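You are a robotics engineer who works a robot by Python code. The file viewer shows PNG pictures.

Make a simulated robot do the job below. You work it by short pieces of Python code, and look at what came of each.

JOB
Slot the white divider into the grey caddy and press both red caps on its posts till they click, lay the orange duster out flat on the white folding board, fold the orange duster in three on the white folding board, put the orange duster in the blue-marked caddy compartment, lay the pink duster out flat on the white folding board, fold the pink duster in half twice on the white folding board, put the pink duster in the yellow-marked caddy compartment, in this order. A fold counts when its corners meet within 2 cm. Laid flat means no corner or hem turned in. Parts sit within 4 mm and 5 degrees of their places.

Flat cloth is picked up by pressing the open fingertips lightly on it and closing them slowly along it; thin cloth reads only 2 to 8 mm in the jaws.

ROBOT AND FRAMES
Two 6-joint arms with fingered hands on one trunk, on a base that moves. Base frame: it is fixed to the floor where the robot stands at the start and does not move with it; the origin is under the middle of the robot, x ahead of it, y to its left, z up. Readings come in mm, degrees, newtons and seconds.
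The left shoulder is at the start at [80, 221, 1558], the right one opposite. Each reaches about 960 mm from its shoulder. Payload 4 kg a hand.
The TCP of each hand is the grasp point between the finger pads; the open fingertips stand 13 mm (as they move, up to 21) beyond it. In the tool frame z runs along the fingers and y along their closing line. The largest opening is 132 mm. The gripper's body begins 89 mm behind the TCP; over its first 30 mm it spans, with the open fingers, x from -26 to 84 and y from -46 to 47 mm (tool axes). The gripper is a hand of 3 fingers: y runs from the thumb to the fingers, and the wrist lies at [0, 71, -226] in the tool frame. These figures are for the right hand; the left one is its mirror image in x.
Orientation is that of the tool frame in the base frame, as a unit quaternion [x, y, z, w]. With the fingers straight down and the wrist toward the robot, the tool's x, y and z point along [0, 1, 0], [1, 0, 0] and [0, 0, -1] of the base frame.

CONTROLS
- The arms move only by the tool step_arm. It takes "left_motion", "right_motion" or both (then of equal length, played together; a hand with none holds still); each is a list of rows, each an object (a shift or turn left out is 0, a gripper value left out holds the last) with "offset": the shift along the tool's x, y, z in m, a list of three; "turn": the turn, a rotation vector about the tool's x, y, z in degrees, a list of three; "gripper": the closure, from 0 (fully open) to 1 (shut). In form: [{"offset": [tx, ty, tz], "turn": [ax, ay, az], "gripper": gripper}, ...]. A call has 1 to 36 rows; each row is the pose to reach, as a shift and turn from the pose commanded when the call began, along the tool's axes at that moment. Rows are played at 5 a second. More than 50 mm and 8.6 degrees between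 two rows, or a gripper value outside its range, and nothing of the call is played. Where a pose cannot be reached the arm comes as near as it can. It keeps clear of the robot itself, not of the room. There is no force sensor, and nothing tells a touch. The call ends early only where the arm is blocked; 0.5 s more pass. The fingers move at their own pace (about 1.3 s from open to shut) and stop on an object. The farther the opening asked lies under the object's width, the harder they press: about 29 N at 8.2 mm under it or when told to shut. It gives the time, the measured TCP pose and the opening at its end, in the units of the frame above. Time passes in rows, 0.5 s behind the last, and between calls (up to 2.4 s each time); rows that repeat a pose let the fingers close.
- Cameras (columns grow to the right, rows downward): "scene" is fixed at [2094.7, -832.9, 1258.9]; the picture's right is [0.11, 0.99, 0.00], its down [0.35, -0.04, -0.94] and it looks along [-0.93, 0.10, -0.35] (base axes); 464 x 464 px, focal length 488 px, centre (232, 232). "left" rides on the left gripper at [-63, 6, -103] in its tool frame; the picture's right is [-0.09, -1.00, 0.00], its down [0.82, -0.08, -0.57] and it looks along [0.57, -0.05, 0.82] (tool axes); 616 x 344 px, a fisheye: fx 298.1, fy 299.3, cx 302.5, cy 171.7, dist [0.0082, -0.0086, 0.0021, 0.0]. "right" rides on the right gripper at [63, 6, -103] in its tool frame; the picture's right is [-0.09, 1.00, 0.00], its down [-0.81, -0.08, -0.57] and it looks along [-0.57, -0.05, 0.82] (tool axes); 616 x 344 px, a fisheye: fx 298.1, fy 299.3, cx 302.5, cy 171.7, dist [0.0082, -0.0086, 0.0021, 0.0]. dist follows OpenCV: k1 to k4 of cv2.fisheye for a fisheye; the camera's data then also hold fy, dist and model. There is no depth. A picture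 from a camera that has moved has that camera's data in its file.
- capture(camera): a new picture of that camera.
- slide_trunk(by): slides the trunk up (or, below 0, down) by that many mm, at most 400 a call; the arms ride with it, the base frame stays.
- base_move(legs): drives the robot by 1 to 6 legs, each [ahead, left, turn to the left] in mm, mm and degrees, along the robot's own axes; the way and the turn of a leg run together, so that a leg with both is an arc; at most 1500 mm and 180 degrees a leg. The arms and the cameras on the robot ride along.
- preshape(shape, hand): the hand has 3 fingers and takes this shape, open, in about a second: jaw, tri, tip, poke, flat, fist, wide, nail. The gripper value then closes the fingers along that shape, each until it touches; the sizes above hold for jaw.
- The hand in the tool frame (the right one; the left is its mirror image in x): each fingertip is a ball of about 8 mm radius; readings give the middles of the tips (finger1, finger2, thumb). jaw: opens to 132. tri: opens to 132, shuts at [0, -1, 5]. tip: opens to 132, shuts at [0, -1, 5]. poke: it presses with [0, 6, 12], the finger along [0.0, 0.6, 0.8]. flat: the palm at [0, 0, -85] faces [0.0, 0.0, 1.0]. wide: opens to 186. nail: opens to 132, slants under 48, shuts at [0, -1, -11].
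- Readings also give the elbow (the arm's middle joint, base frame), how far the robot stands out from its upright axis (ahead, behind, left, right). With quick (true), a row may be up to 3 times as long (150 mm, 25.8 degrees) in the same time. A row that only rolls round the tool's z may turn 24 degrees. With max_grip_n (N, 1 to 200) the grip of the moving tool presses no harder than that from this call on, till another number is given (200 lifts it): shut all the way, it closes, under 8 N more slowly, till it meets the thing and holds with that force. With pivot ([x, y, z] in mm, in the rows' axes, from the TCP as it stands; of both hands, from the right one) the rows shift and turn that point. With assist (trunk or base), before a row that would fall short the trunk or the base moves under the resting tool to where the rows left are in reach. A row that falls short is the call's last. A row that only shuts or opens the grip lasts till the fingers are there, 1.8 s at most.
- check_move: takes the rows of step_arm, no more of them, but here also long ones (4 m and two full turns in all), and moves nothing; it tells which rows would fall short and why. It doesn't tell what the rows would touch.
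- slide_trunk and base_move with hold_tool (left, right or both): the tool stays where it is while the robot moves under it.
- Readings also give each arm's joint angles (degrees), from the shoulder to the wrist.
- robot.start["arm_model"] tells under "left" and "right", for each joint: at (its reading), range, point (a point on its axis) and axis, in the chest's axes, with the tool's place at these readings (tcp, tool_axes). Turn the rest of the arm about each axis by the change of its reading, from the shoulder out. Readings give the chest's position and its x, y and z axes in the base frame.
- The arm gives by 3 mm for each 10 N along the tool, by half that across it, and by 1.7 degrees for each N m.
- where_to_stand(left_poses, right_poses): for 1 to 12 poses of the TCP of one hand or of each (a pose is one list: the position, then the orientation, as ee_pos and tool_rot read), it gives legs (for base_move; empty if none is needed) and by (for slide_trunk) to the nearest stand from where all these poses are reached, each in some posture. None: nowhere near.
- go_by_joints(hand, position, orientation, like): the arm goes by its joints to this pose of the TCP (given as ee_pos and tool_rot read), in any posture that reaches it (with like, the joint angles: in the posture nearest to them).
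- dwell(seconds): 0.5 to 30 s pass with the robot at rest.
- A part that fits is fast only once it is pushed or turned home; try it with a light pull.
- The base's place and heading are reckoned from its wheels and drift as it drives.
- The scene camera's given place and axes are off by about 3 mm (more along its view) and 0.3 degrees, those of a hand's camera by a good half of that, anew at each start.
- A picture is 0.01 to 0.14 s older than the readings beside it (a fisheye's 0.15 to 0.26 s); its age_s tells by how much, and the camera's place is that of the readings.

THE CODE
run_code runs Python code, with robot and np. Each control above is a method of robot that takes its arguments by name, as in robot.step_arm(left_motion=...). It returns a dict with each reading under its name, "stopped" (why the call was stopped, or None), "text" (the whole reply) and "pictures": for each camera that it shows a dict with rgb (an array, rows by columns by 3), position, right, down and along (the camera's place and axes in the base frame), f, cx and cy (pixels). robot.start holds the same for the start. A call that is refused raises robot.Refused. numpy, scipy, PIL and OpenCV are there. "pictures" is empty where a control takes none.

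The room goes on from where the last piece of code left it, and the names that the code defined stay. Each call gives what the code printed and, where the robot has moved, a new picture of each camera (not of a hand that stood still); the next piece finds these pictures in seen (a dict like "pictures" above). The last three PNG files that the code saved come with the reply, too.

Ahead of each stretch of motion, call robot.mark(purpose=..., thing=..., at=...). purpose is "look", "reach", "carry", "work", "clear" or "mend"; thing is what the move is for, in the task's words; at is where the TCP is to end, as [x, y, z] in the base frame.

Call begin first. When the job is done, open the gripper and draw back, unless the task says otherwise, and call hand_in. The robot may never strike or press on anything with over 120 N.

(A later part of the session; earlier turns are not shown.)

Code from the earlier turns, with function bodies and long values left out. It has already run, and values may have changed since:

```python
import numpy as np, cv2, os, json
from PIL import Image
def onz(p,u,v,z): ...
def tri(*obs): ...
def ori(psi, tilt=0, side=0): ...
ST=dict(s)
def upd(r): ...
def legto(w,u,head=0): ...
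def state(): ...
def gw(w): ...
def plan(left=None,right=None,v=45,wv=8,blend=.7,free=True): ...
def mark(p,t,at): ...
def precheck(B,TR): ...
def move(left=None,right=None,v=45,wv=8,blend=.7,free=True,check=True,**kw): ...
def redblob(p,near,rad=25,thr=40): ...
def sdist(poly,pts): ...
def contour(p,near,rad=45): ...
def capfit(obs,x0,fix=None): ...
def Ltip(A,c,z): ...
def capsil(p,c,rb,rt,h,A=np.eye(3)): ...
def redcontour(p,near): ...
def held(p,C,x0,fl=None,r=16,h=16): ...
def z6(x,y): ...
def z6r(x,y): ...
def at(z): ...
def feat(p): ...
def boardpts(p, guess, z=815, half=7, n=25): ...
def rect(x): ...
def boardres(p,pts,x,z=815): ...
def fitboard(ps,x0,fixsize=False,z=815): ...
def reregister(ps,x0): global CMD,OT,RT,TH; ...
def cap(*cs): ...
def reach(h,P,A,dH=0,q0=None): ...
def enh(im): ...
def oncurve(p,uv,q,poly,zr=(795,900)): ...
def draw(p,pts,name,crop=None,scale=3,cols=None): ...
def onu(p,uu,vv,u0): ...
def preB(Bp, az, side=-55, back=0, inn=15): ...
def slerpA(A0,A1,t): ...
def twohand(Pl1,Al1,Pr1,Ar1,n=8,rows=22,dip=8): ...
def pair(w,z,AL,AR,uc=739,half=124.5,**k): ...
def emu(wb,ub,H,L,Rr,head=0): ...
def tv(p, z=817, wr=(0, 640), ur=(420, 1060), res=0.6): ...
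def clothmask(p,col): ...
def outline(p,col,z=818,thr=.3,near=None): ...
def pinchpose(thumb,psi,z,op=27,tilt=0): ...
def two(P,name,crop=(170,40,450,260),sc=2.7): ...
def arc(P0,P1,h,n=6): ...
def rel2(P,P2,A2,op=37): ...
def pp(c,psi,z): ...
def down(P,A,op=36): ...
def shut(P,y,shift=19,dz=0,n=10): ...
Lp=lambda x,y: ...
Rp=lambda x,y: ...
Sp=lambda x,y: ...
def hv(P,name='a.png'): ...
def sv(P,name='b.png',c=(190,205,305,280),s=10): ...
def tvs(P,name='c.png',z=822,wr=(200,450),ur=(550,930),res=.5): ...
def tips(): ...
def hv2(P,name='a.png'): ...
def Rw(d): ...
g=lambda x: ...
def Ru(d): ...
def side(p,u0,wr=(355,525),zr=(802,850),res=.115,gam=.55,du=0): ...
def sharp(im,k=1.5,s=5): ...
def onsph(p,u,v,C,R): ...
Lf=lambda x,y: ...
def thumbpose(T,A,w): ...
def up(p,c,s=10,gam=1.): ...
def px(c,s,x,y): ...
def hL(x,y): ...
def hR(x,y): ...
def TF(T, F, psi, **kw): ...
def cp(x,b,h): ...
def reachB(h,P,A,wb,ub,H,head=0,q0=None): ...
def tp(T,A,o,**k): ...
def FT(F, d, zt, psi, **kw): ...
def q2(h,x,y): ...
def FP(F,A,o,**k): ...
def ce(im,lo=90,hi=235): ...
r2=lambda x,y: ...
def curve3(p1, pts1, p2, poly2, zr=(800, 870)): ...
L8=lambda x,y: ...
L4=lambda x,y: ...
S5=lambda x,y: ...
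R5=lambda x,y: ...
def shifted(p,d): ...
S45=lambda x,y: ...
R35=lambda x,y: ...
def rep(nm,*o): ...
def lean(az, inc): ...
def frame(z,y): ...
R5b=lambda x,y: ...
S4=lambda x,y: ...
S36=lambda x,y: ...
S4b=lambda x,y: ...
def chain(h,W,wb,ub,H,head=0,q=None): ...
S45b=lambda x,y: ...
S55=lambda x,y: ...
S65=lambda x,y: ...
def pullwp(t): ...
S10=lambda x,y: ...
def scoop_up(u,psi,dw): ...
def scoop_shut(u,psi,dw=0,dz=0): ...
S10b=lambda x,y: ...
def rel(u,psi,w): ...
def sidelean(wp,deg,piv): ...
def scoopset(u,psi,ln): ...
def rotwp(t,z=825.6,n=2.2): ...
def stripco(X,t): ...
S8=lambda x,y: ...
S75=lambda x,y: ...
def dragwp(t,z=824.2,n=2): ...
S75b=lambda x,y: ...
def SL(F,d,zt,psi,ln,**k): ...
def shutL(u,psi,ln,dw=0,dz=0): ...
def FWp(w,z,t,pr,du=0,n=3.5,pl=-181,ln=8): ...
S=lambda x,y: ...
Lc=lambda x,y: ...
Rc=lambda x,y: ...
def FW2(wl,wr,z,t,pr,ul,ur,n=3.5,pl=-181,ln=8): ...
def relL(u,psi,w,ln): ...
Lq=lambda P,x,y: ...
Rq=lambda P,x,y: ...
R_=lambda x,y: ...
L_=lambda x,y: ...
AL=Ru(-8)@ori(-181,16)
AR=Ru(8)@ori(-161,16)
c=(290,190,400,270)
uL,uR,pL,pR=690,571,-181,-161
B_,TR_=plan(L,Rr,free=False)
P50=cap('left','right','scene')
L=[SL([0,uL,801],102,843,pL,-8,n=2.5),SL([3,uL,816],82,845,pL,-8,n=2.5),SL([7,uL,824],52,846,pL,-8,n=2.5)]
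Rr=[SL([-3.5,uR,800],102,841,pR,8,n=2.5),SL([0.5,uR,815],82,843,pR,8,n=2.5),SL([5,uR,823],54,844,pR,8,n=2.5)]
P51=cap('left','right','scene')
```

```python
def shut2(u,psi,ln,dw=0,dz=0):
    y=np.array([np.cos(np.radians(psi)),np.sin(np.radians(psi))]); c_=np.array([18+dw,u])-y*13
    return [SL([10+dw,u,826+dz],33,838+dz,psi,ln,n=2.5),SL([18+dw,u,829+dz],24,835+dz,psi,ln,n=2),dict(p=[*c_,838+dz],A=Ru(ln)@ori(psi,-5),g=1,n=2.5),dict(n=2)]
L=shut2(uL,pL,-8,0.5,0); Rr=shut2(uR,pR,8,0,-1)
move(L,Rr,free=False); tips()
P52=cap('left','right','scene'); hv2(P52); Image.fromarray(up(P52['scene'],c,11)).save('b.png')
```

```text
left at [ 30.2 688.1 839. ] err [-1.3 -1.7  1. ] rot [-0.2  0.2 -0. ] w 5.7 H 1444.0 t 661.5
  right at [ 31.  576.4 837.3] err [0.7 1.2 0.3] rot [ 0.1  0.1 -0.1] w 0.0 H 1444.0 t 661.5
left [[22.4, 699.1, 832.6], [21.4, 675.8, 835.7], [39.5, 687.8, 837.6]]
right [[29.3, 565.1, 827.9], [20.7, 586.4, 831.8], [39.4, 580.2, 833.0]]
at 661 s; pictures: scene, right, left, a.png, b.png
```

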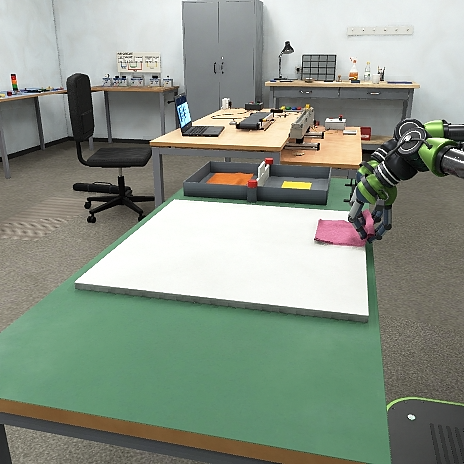

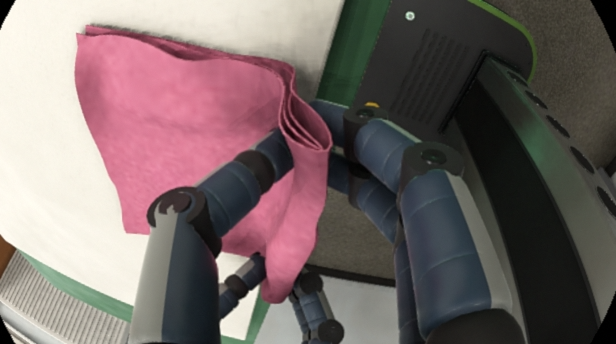

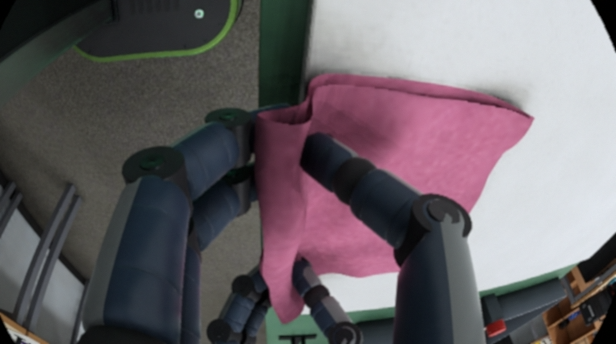

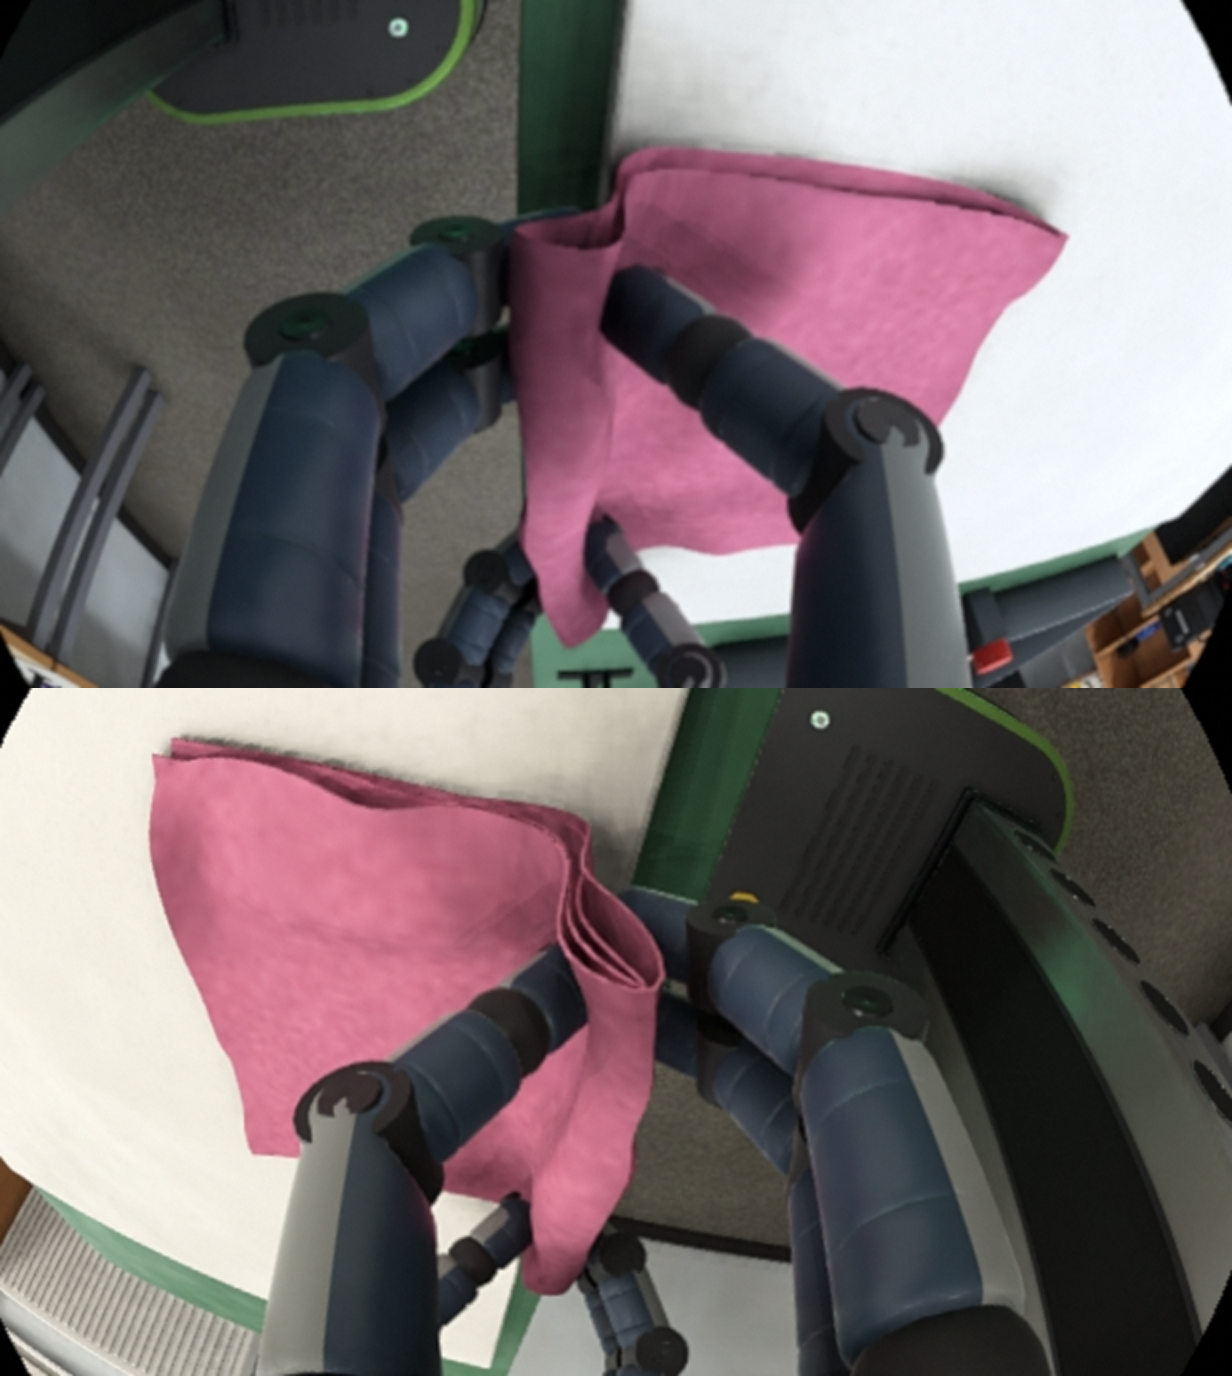

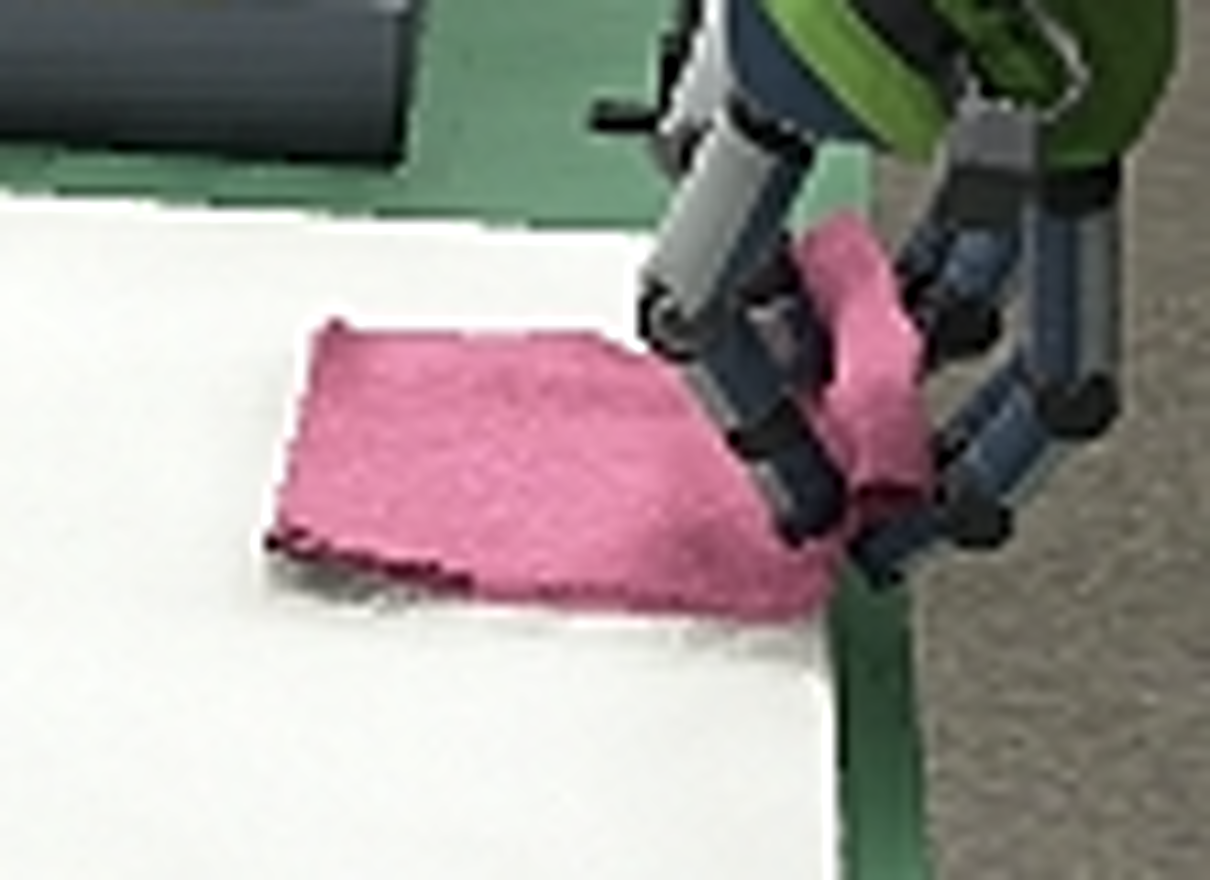

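```python
def HP(w,uc,z,t=-5,pl=-181,pr=-161,n=3.5,sep=114,ln=8,**k):
    return (dict(p=[w+.5,uc+sep/2,z],A=Ru(-ln)@ori(pl,t),n=n,**k),dict(p=[w-.5,uc-sep/2,z],A=Ru(ln)@ori(pr,t),n=n,**k))
print({k:v for k,v in ST.items() if 'stand' in k or 'ahead' in k})
test=[HP(240,290,1012),HP(345,200,1000),HP(355,200,945,-10),HP(300,200,900,-15),HP(235,200,830,-3),HP(215,200,900,0)]
for st in [(-303,400,1444,0),(-280,400,1444,0),(-290,400,1444,-10)]:
    print(st); print(' L',chain('left',[p[0] for p in test],*st)); print(' R',chain('right',[p[1] for p in test],*st))
path=[HP(88,632.5,893,n=4),HP(150,632.5,960,n=4),HP(230,632.5,1010,n=4)]
print(chain('left',[p[0] for p in path],-303,745,1444)); print(chain('right',[p[1] for p in path],-303,745,1444))
```

```text
{'stands out': [384.0, 290.0, 338.0, 294.0]}
(-303, 400, 1444, 0)
 L [([-33, 14, 106, -17, -77, -148], 0.0), ([-34, 34, 72, -20, -65, -142], 0.0), ([-35, 32, 65, -26, -53, -135], 0.0), ([-40, 22, 72, -36, -50, -125], 0.0), ([-41, 19, 68, -27, -51, -126], 0.0), ([-42, 18, 82, -22, -66, -134], 0.0)]
 R [([0, 5, 117, 20, -78, 168], 0.0), ([11, 20, 94, 28, -74, 156], 0.0), ([12, 17, 88, 32, -62, 149], 0.0), ([14, 5, 94, 40, -55, 141], 0.0), ([13, 2, 90, 33, -58, 142], 0.0), ([13, 1, 104, 28, -71, 150], 0.0)]
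(-280, 400, 1444, 0)
 L [([-34, 12, 109, -18, -79, -147], 0.0), ([-36, 31, 77, -20, -67, -141], 0.0), ([-36, 29, 71, -27, -56, -135], 0.0), ([-41, 19, 77, -37, -52, -124], 0.0), ([-43, 16, 72, -28, -53, -125], 0.0), ([-43, 15, 86, -23, -67, -132], 0.0)]
 R [([0, 1, 121, 20, -79, 168], 0.0), ([11, 17, 99, 28, -76, 156], 0.0), ([12, 13, 93, 32, -64, 149], 0.0), ([15, 2, 98, 40, -56, 141], 0.0), ([14, -2, 94, 33, -59, 141], 0.0), ([14, -3, 108, 28, -72, 149], 0.0)]
(-290, 400, 1444, -10)
 L [([-24, 7, 115, -18, -80, -147], 0.0), ([-26, 26, 85, -20, -70, -142], 0.0), ([-27, 23, 79, -26, -59, -136], 0.0), ([-32, 14, 84, -36, -54, -125], 0.0), ([-34, 11, 79, -28, -56, -126], 0.0), ([-34, 10, 93, -23, -69, -132], 0.0)]
 R [([-11, 9, 112, 19, -77, 168], 0.0), ([-1, 24, 88, 27, -72, 156], 0.0), ([0, 21, 82, 32, -60, 149], 0.0), ([2, 9, 89, 39, -53, 142], 0.0), ([1, 5, 86, 32, -56, 143], 0.0), ([1, 4, 100, 27, -70, 151], 0.0)]
[([-47, -8, 111, -29, -67, -128], 0.0), ([-40, 1, 113, -23, -74, -139], 0.0), ([-33, 13, 107, -18, -78, -147], 0.0)]
[([1, -24, 123, 24, -57, 158], 0.0), ([1, -12, 125, 21, -70, 164], 0.0), ([1, 3, 119, 20, -78, 167], 0.0)]
at 661 s; pictures: none, as the robot has not moved
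```

```python
mark('carry','pink duster',[230,690,1010])
move([p[0] for p in path],[p[1] for p in path],free=False); tips()
P53=cap('left','right','scene'); hv2(P53); c=(240,140,350,250); Image.fromarray(up(P53['scene'],c,9)).save('b.png')
```

```text
left at [ 231.3  688.7 1010.7] err [ 0.8 -0.8  0.7] rot [-0.1  0.2 -0.1] w 5.7 H 1443.1 t 664.8
  right at [ 231.2  577.4 1009.2] err [ 1.7  1.9 -0.8] rot [ 0.2  0.2 -0. ] w 0.0 H 1443.1 t 664.8
left [[223.5, 699.7, 1004.3], [223.7, 676.1, 1007.8], [240.6, 688.4, 1009.3]]
right [[230.3, 566.0, 1000.7], [220.8, 587.5, 1003.7], [239.5, 581.3, 1004.9]]
at 665 s; pictures: scene, right, left, a.png, b.png
```

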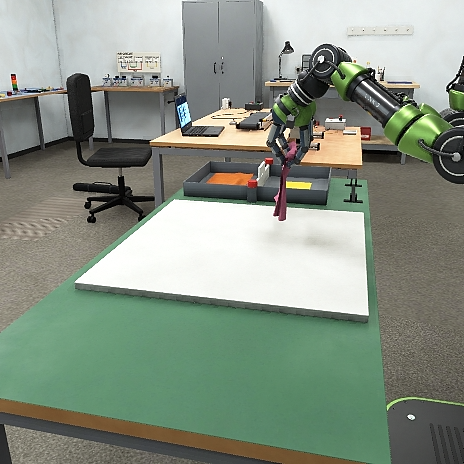

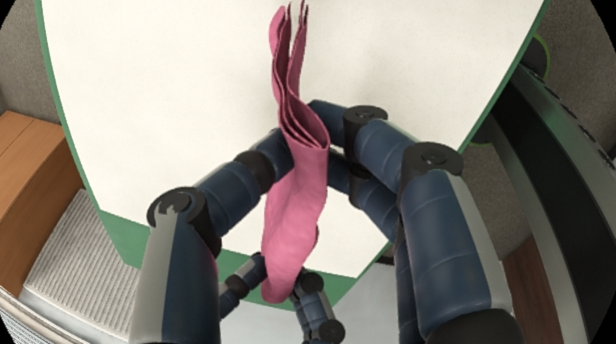

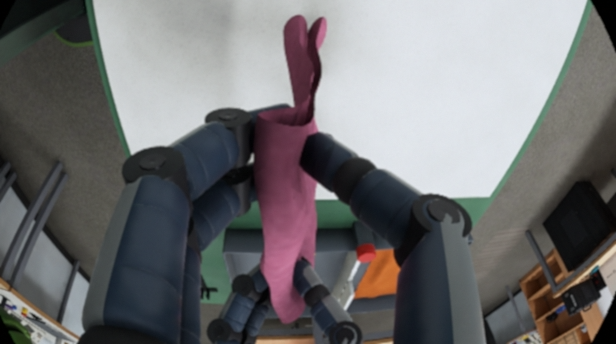

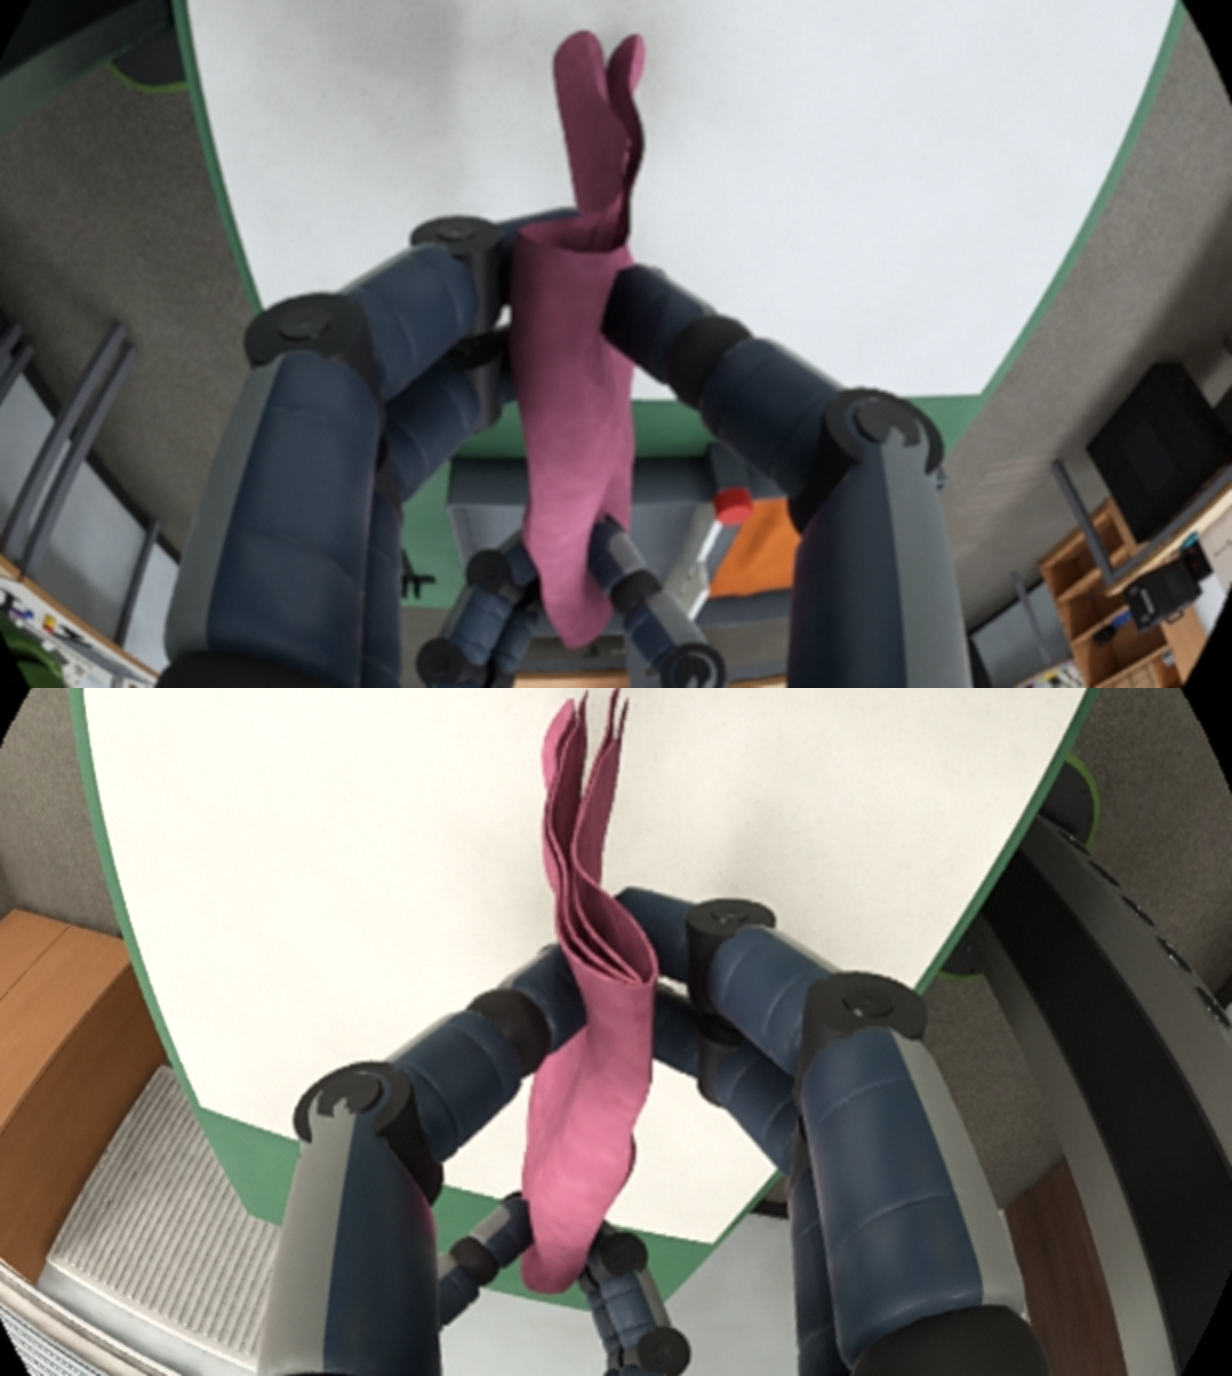

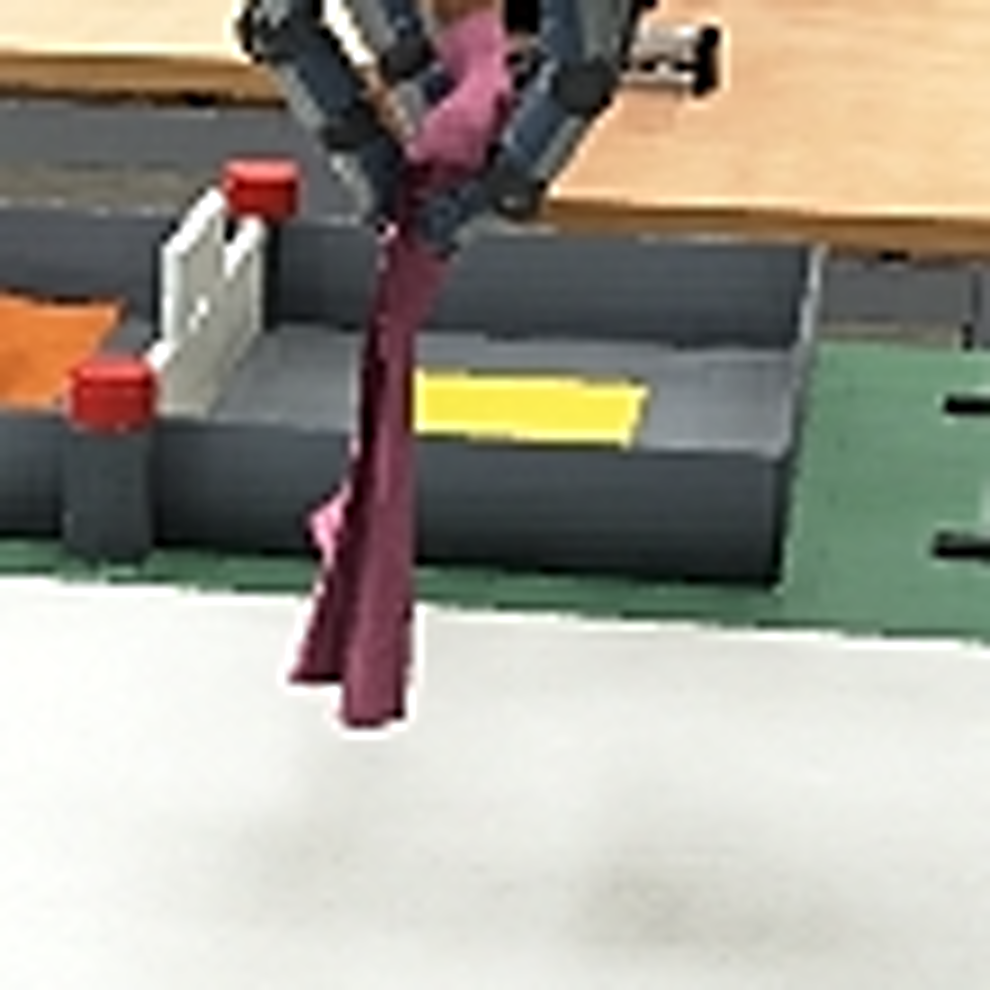

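```python
Sx=lambda x,y:(P53['scene'],*px(c,9,x,y))
print('low hem',tri(Sx(375,725),Lq(P53,580,33)),'upper',tri(Sx(295,682),Lq(P53,638,37)))
print('right corners',[onu(*Rq(P53,x,y),545).round() for x,y in [(573,700),(586,692),(617,689),(627,698)]])
print('caddy near-left rim corner',onz(*Lq(P53,446,504),849).round(1),onz(*Sx(790,455),849).round(1),'cap',onz(*Lq(P53,733,512),866).round(1), onz(*Sx(113,370),866).round(1), onz(*Sx(265,168),866).round(1), 'near-right',onz(*Sx(825,243),849).round(1))
```

```text
low hem (array([231.2, 709.1, 865.8]), [1.5, 1.5]) upper (array([252.8, 711.8, 877.2]), [2.0, 2.0])
right corners [array([259., 545., 919.]), array([257., 545., 904.]), array([249., 545., 888.]), array([244., 545., 898.])]
caddy near-left rim corner [142.4 346.8 849. ] [138.2 343.7 849. ] cap [375.6 356.4 866. ] [376.4 347.2 866. ] [379.   -6.4 866. ] near-right [140.8   8.3 849. ]
at 665 s; pictures: none, as the robot has not moved
```

```python
mark('carry','pink duster',[231,344,1010])
r=upd(robot.base_move(legs=[legto(-303,400,0)])); CMD={}; state()
P54=cap('left','right','scene'); hv2(P54); c=(240,120,350,230); Image.fromarray(up(P54['scene'],c,9)).save('b.png')
tvs(P54,z=849,wr=(100,640),ur=(-30,450),res=.8)
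```

```text
t 668.3 base [-300.1  397.4] -0.2 H 1444.4
left [ 231.2  345.7 1010.2] y [-1.0, 0.01, -0.08] z [0.083, -0.142, -0.986] psi 179.6 w 5.7 [-33.5, 12.5, 0.0, 108.1, -17.6, -78.2, -147.1]
right [ 232.2  233.8 1009.3] y [-0.94, -0.3, -0.13] z [0.078, 0.172, -0.982] psi -162.1 w 0.0 [0.3, 2.8, 0.0, 119.6, 19.8, -78.3, 167.9]
at 669 s; pictures: scene, right, left, a.png, b.png, c.png
```

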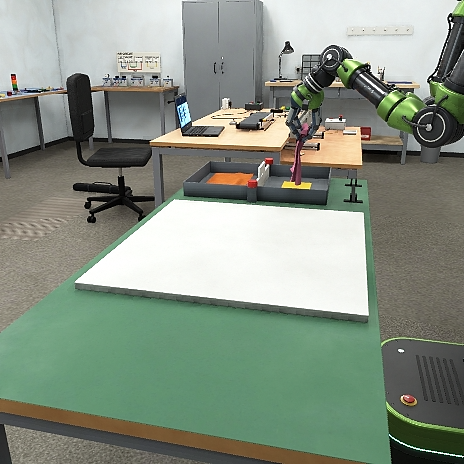

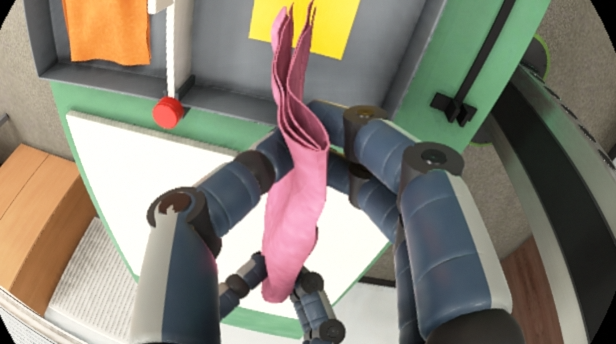

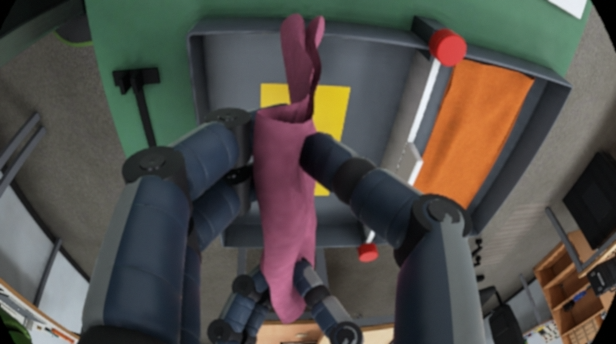

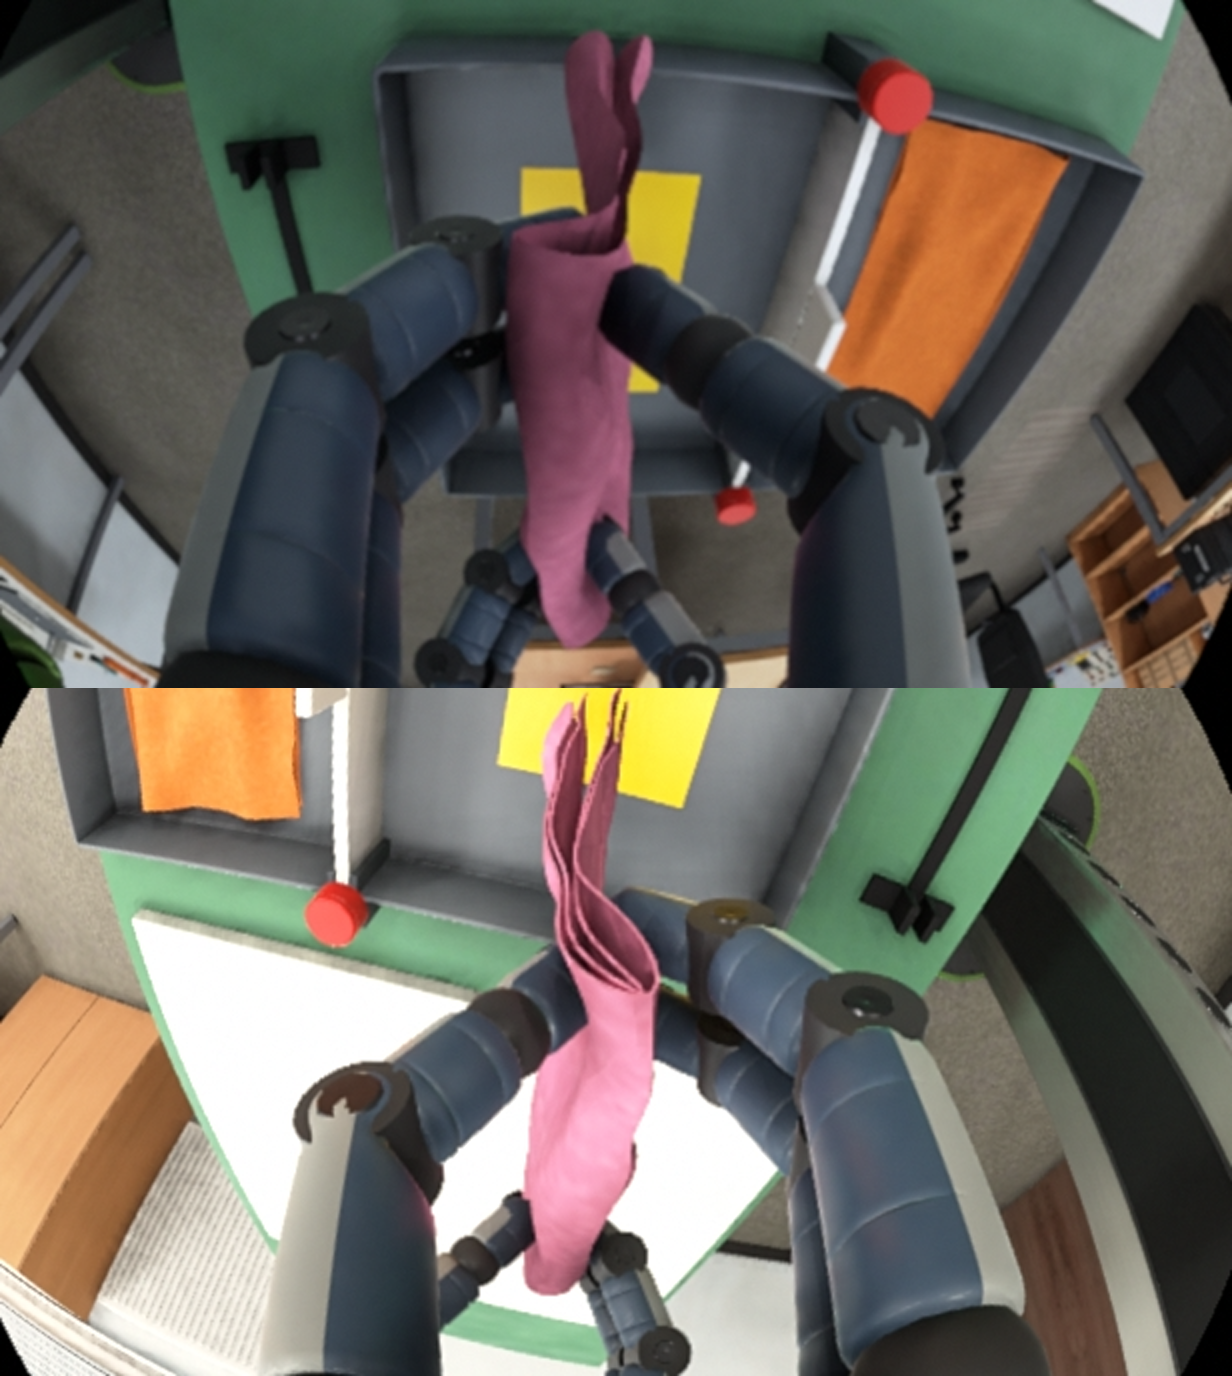

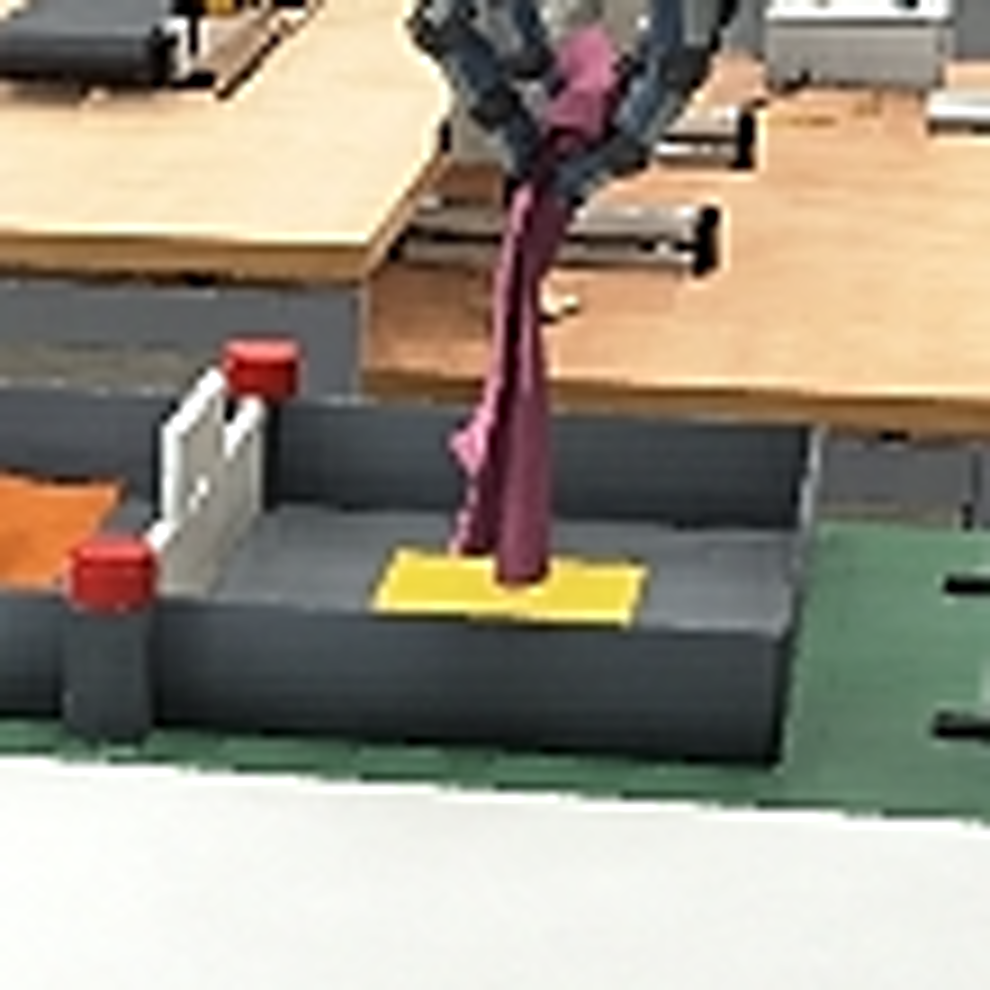

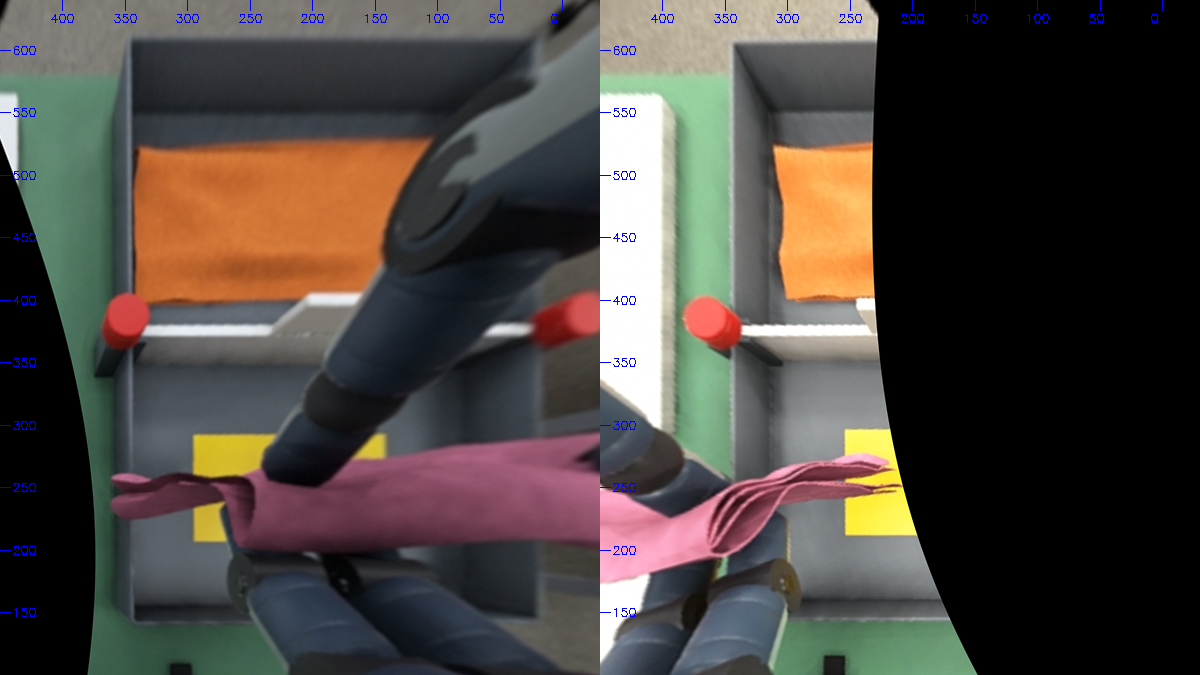

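```python
mark('carry','pink duster',[228,243,826])
path=[HP(268,236,1008,-8,pr=-163,n=3.5,sep=112),HP(308,192,988,-12,pr=-166,n=3.5,sep=112),HP(320,187,957,-14,pr=-167,n=3,sep=112)]
later=[HP(290,187,905,-20,pr=-167),HP(250,187,862,-16,pr=-167),HP(225,187,827,-3,pr=-167),HP(210,187,826,12,pr=-167),HP(210,187,900,8,pr=-167)]
print(chain('left',[p[0] for p in path+later],-300,397,1444)); print(chain('right',[p[1] for p in path+later],-300,397,1444))
move([p[0] for p in path],[p[1] for p in path]); tips()
P55=cap('left','right','scene'); hv2(P55); c=(240,120,350,230); Image.fromarray(up(P55['scene'],c,9)).save('b.png')
tvs(P55,z=808,wr=(120,420),ur=(30,330),res=.5)
```

```text
[([-37, 20, 96, -22, -72, -142], 0.0), ([-39, 26, 82, -28, -63, -135], 0.0), ([-39, 26, 75, -32, -56, -131], 0.0), ([-43, 19, 75, -44, -49, -118], 0.0), ([-45, 16, 73, -43, -49, -115], 0.0), ([-43, 19, 68, -29, -52, -124], 0.0), ([-40, 25, 61, -13, -60, -135], 0.0), ([-41, 22, 77, -15, -70, -136], 0.0)]
[([8, 7, 114, 25, -75, 162], 0.0), ([13, 10, 105, 28, -68, 157], 0.0), ([13, 9, 100, 30, -61, 154], 0.0), ([16, 0, 99, 40, -49, 143], 0.0), ([17, -4, 98, 40, -49, 140], 0.0), ([15, -1, 93, 30, -56, 147], 0.0), ([12, 5, 88, 20, -70, 155], 0.0), ([13, 4, 102, 20, -78, 158], 0.0)]
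  left at [320.7 241.7 957.4] err [ 0.2 -1.3  0.4] rot [-0.1 -0.2  0.1] w 5.7 H 1444.4 t 672.1
  right at [318.2 131.9 958.3] err [-1.3  0.9  1.3] rot [-0.1  0.  -0.1] w 0.0 H 1444.4 t 672.1
left [[313.8, 252.6, 949.8], [313.9, 229.0, 953.4], [330.1, 241.7, 957.5]]
right [[317.0, 120.9, 949.2], [310.1, 143.4, 952.0], [327.4, 134.8, 955.4]]
at 672 s; pictures: scene, right, left, a.png, b.png, c.png
```

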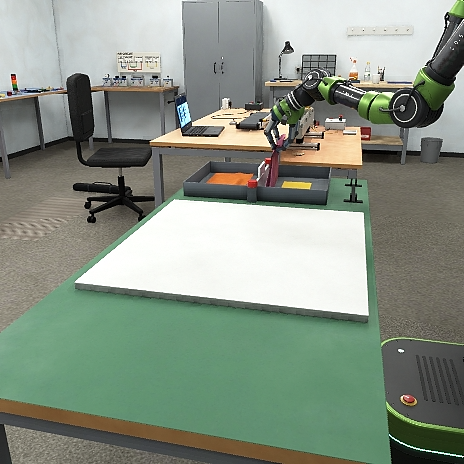

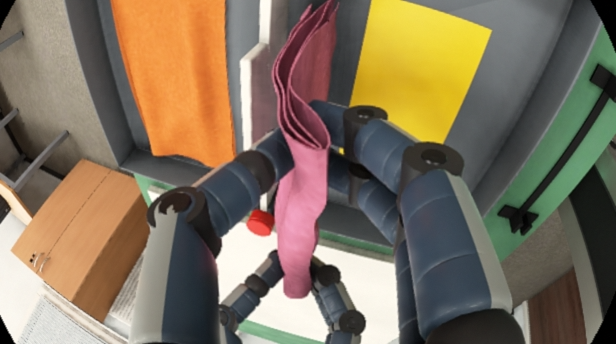

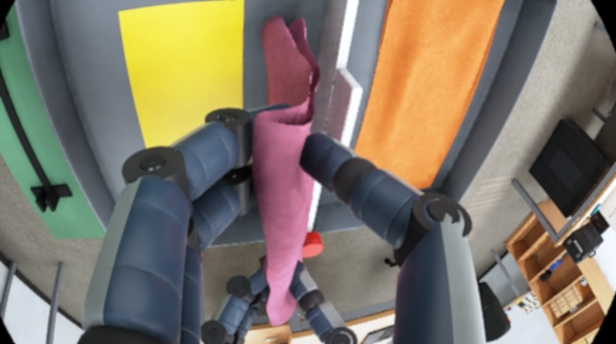

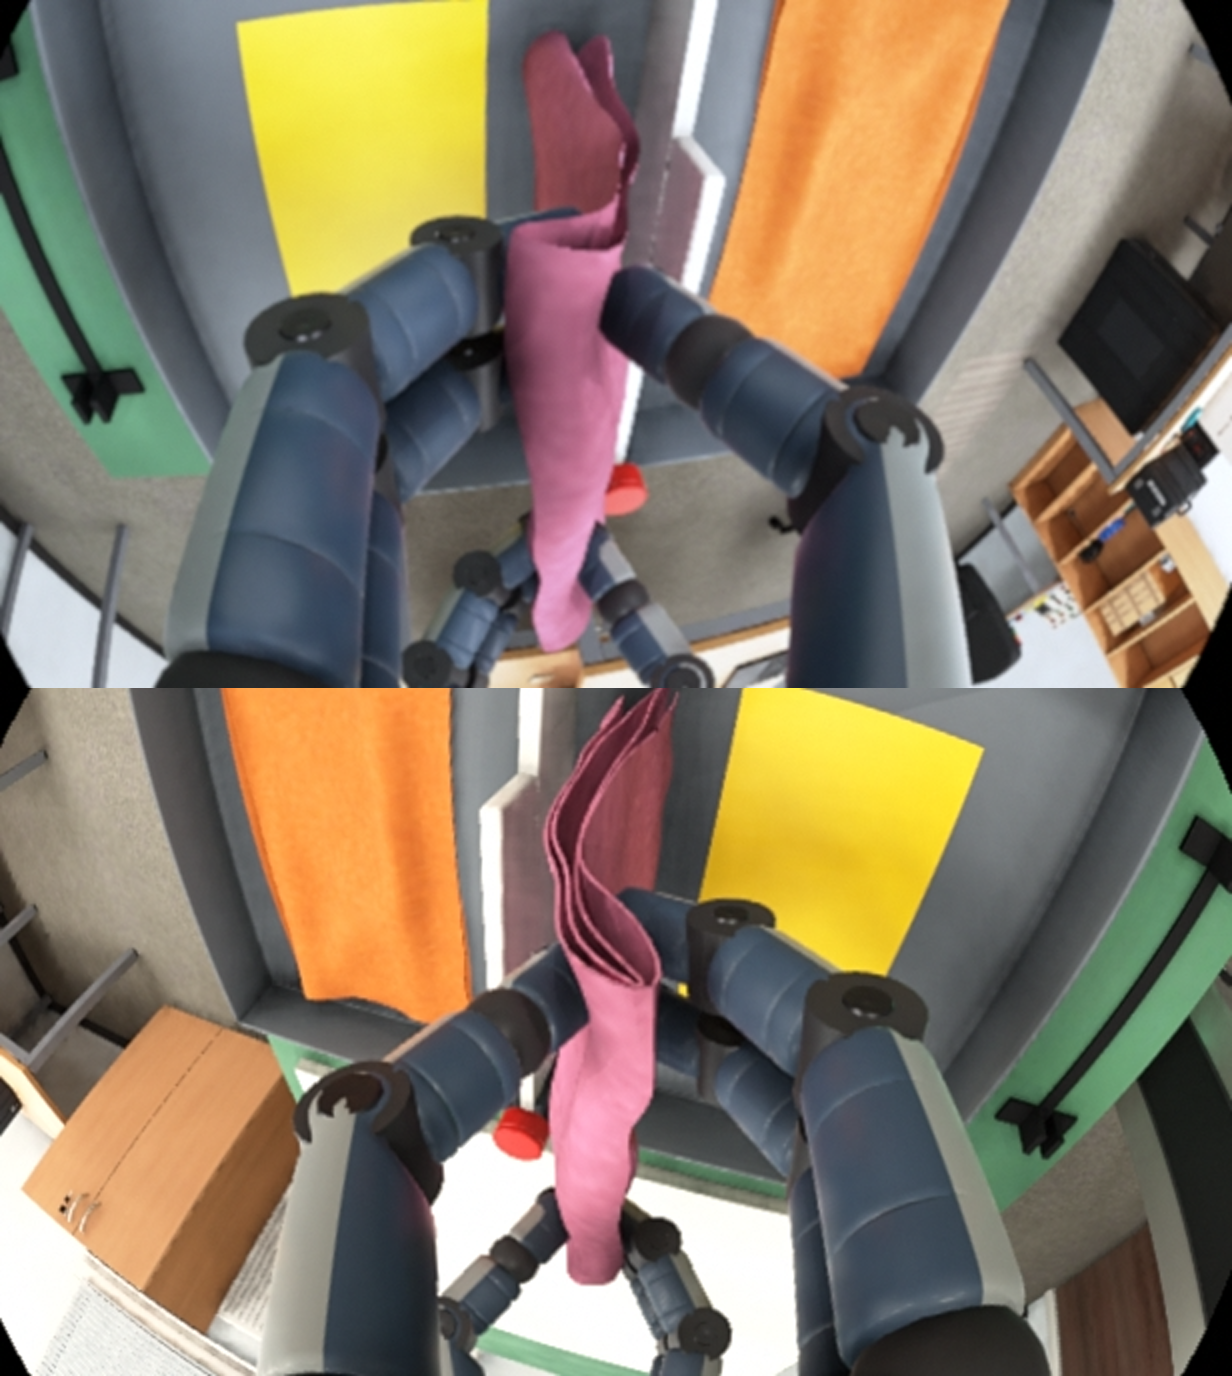

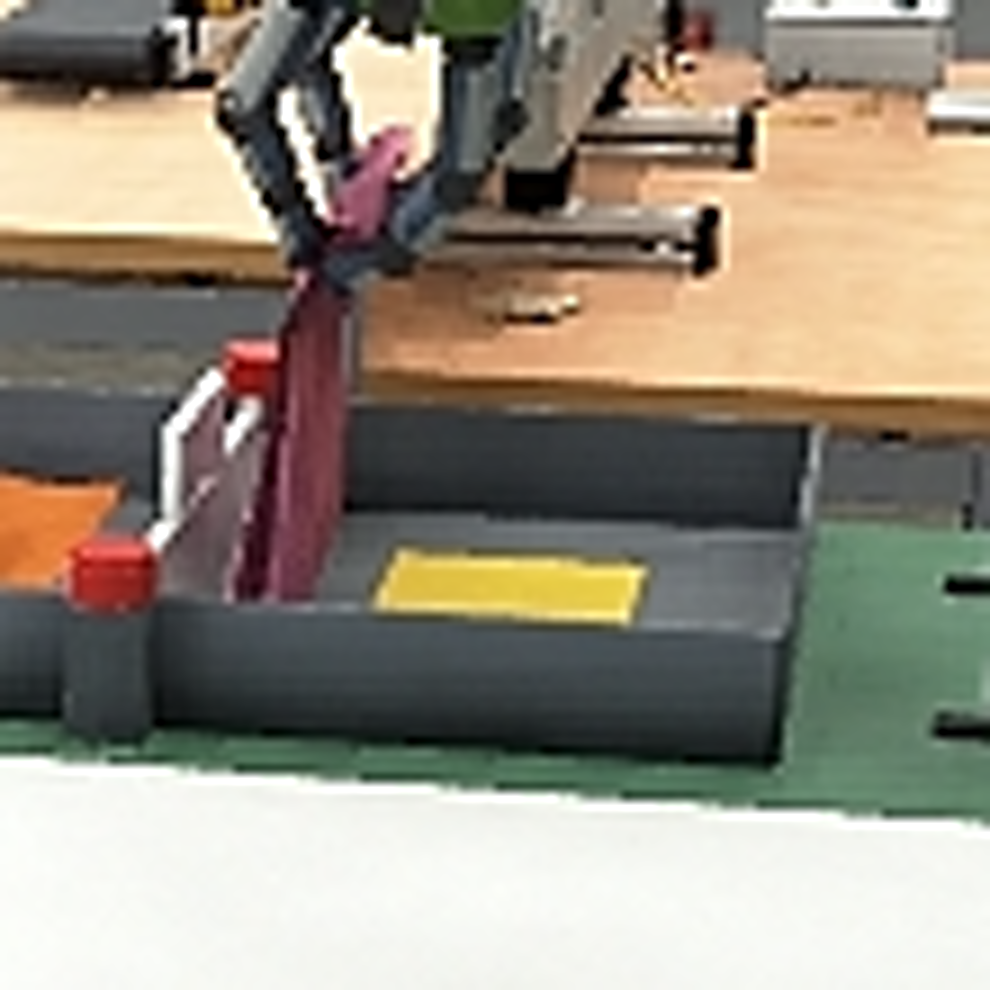

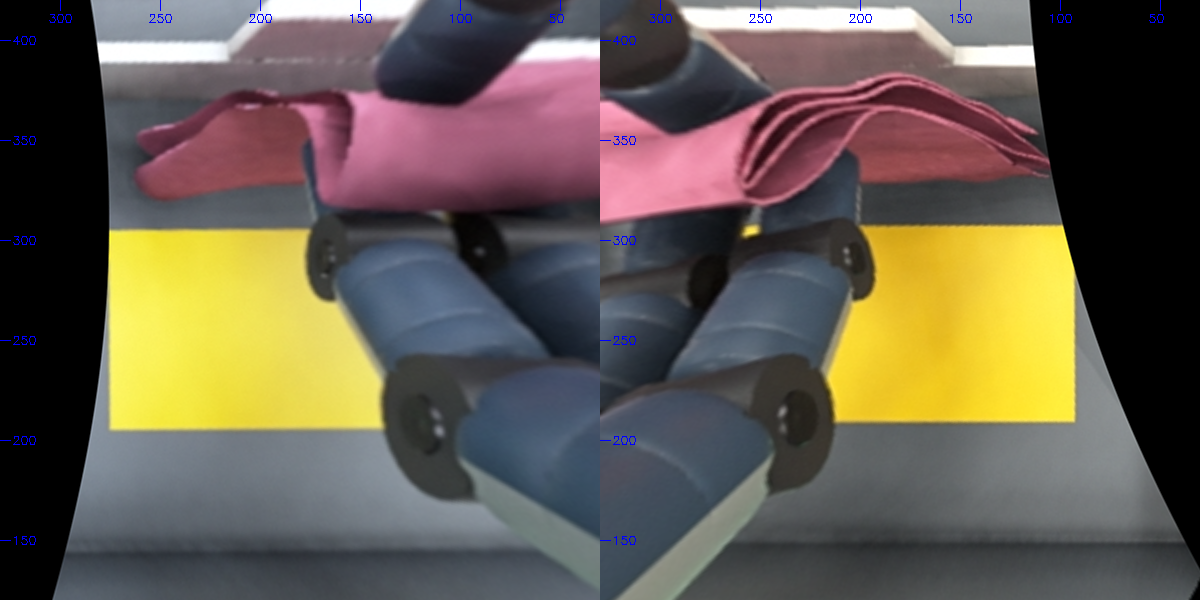

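```python
K=dict(pr=-167,sep=112)
path=[HP(341,187,956,-14,n=2,**K),HP(324,187,939,-14,n=2.5,**K),HP(292,187,906,-12,n=3,**K),HP(258,187,869,-8,n=3,**K),HP(231,187,838,-4,n=3,**K),HP(223,187,827,-2,n=2,**K)]
move([p[0] for p in path],[p[1] for p in path],free=False); tips()
P56=cap('left','right','scene'); hv2(P56); Image.fromarray(up(P56['scene'],c,9)).save('b.png')
tvs(P56,z=812,wr=(120,420),ur=(30,330),res=.5)
```

```text
left at [223.8 242.4 827.5] err [ 0.3 -0.6  0.5] rot [ 0.  -0.   0.1] w 5.8 H 1443.6 t 676.0
  right at [222.7 130.7 828.2] err [ 0.2 -0.3  1.2] rot [-0.  -0.3  0.1] w 0.0 H 1443.6 t 676.0
left [[215.8, 253.5, 821.5], [216.0, 229.8, 824.9], [233.0, 242.1, 825.6]]
right [[220.2, 119.2, 820.0], [212.4, 141.6, 823.3], [231.1, 133.6, 823.4]]
at 676 s; pictures: scene, right, left, a.png, b.png, c.png
```

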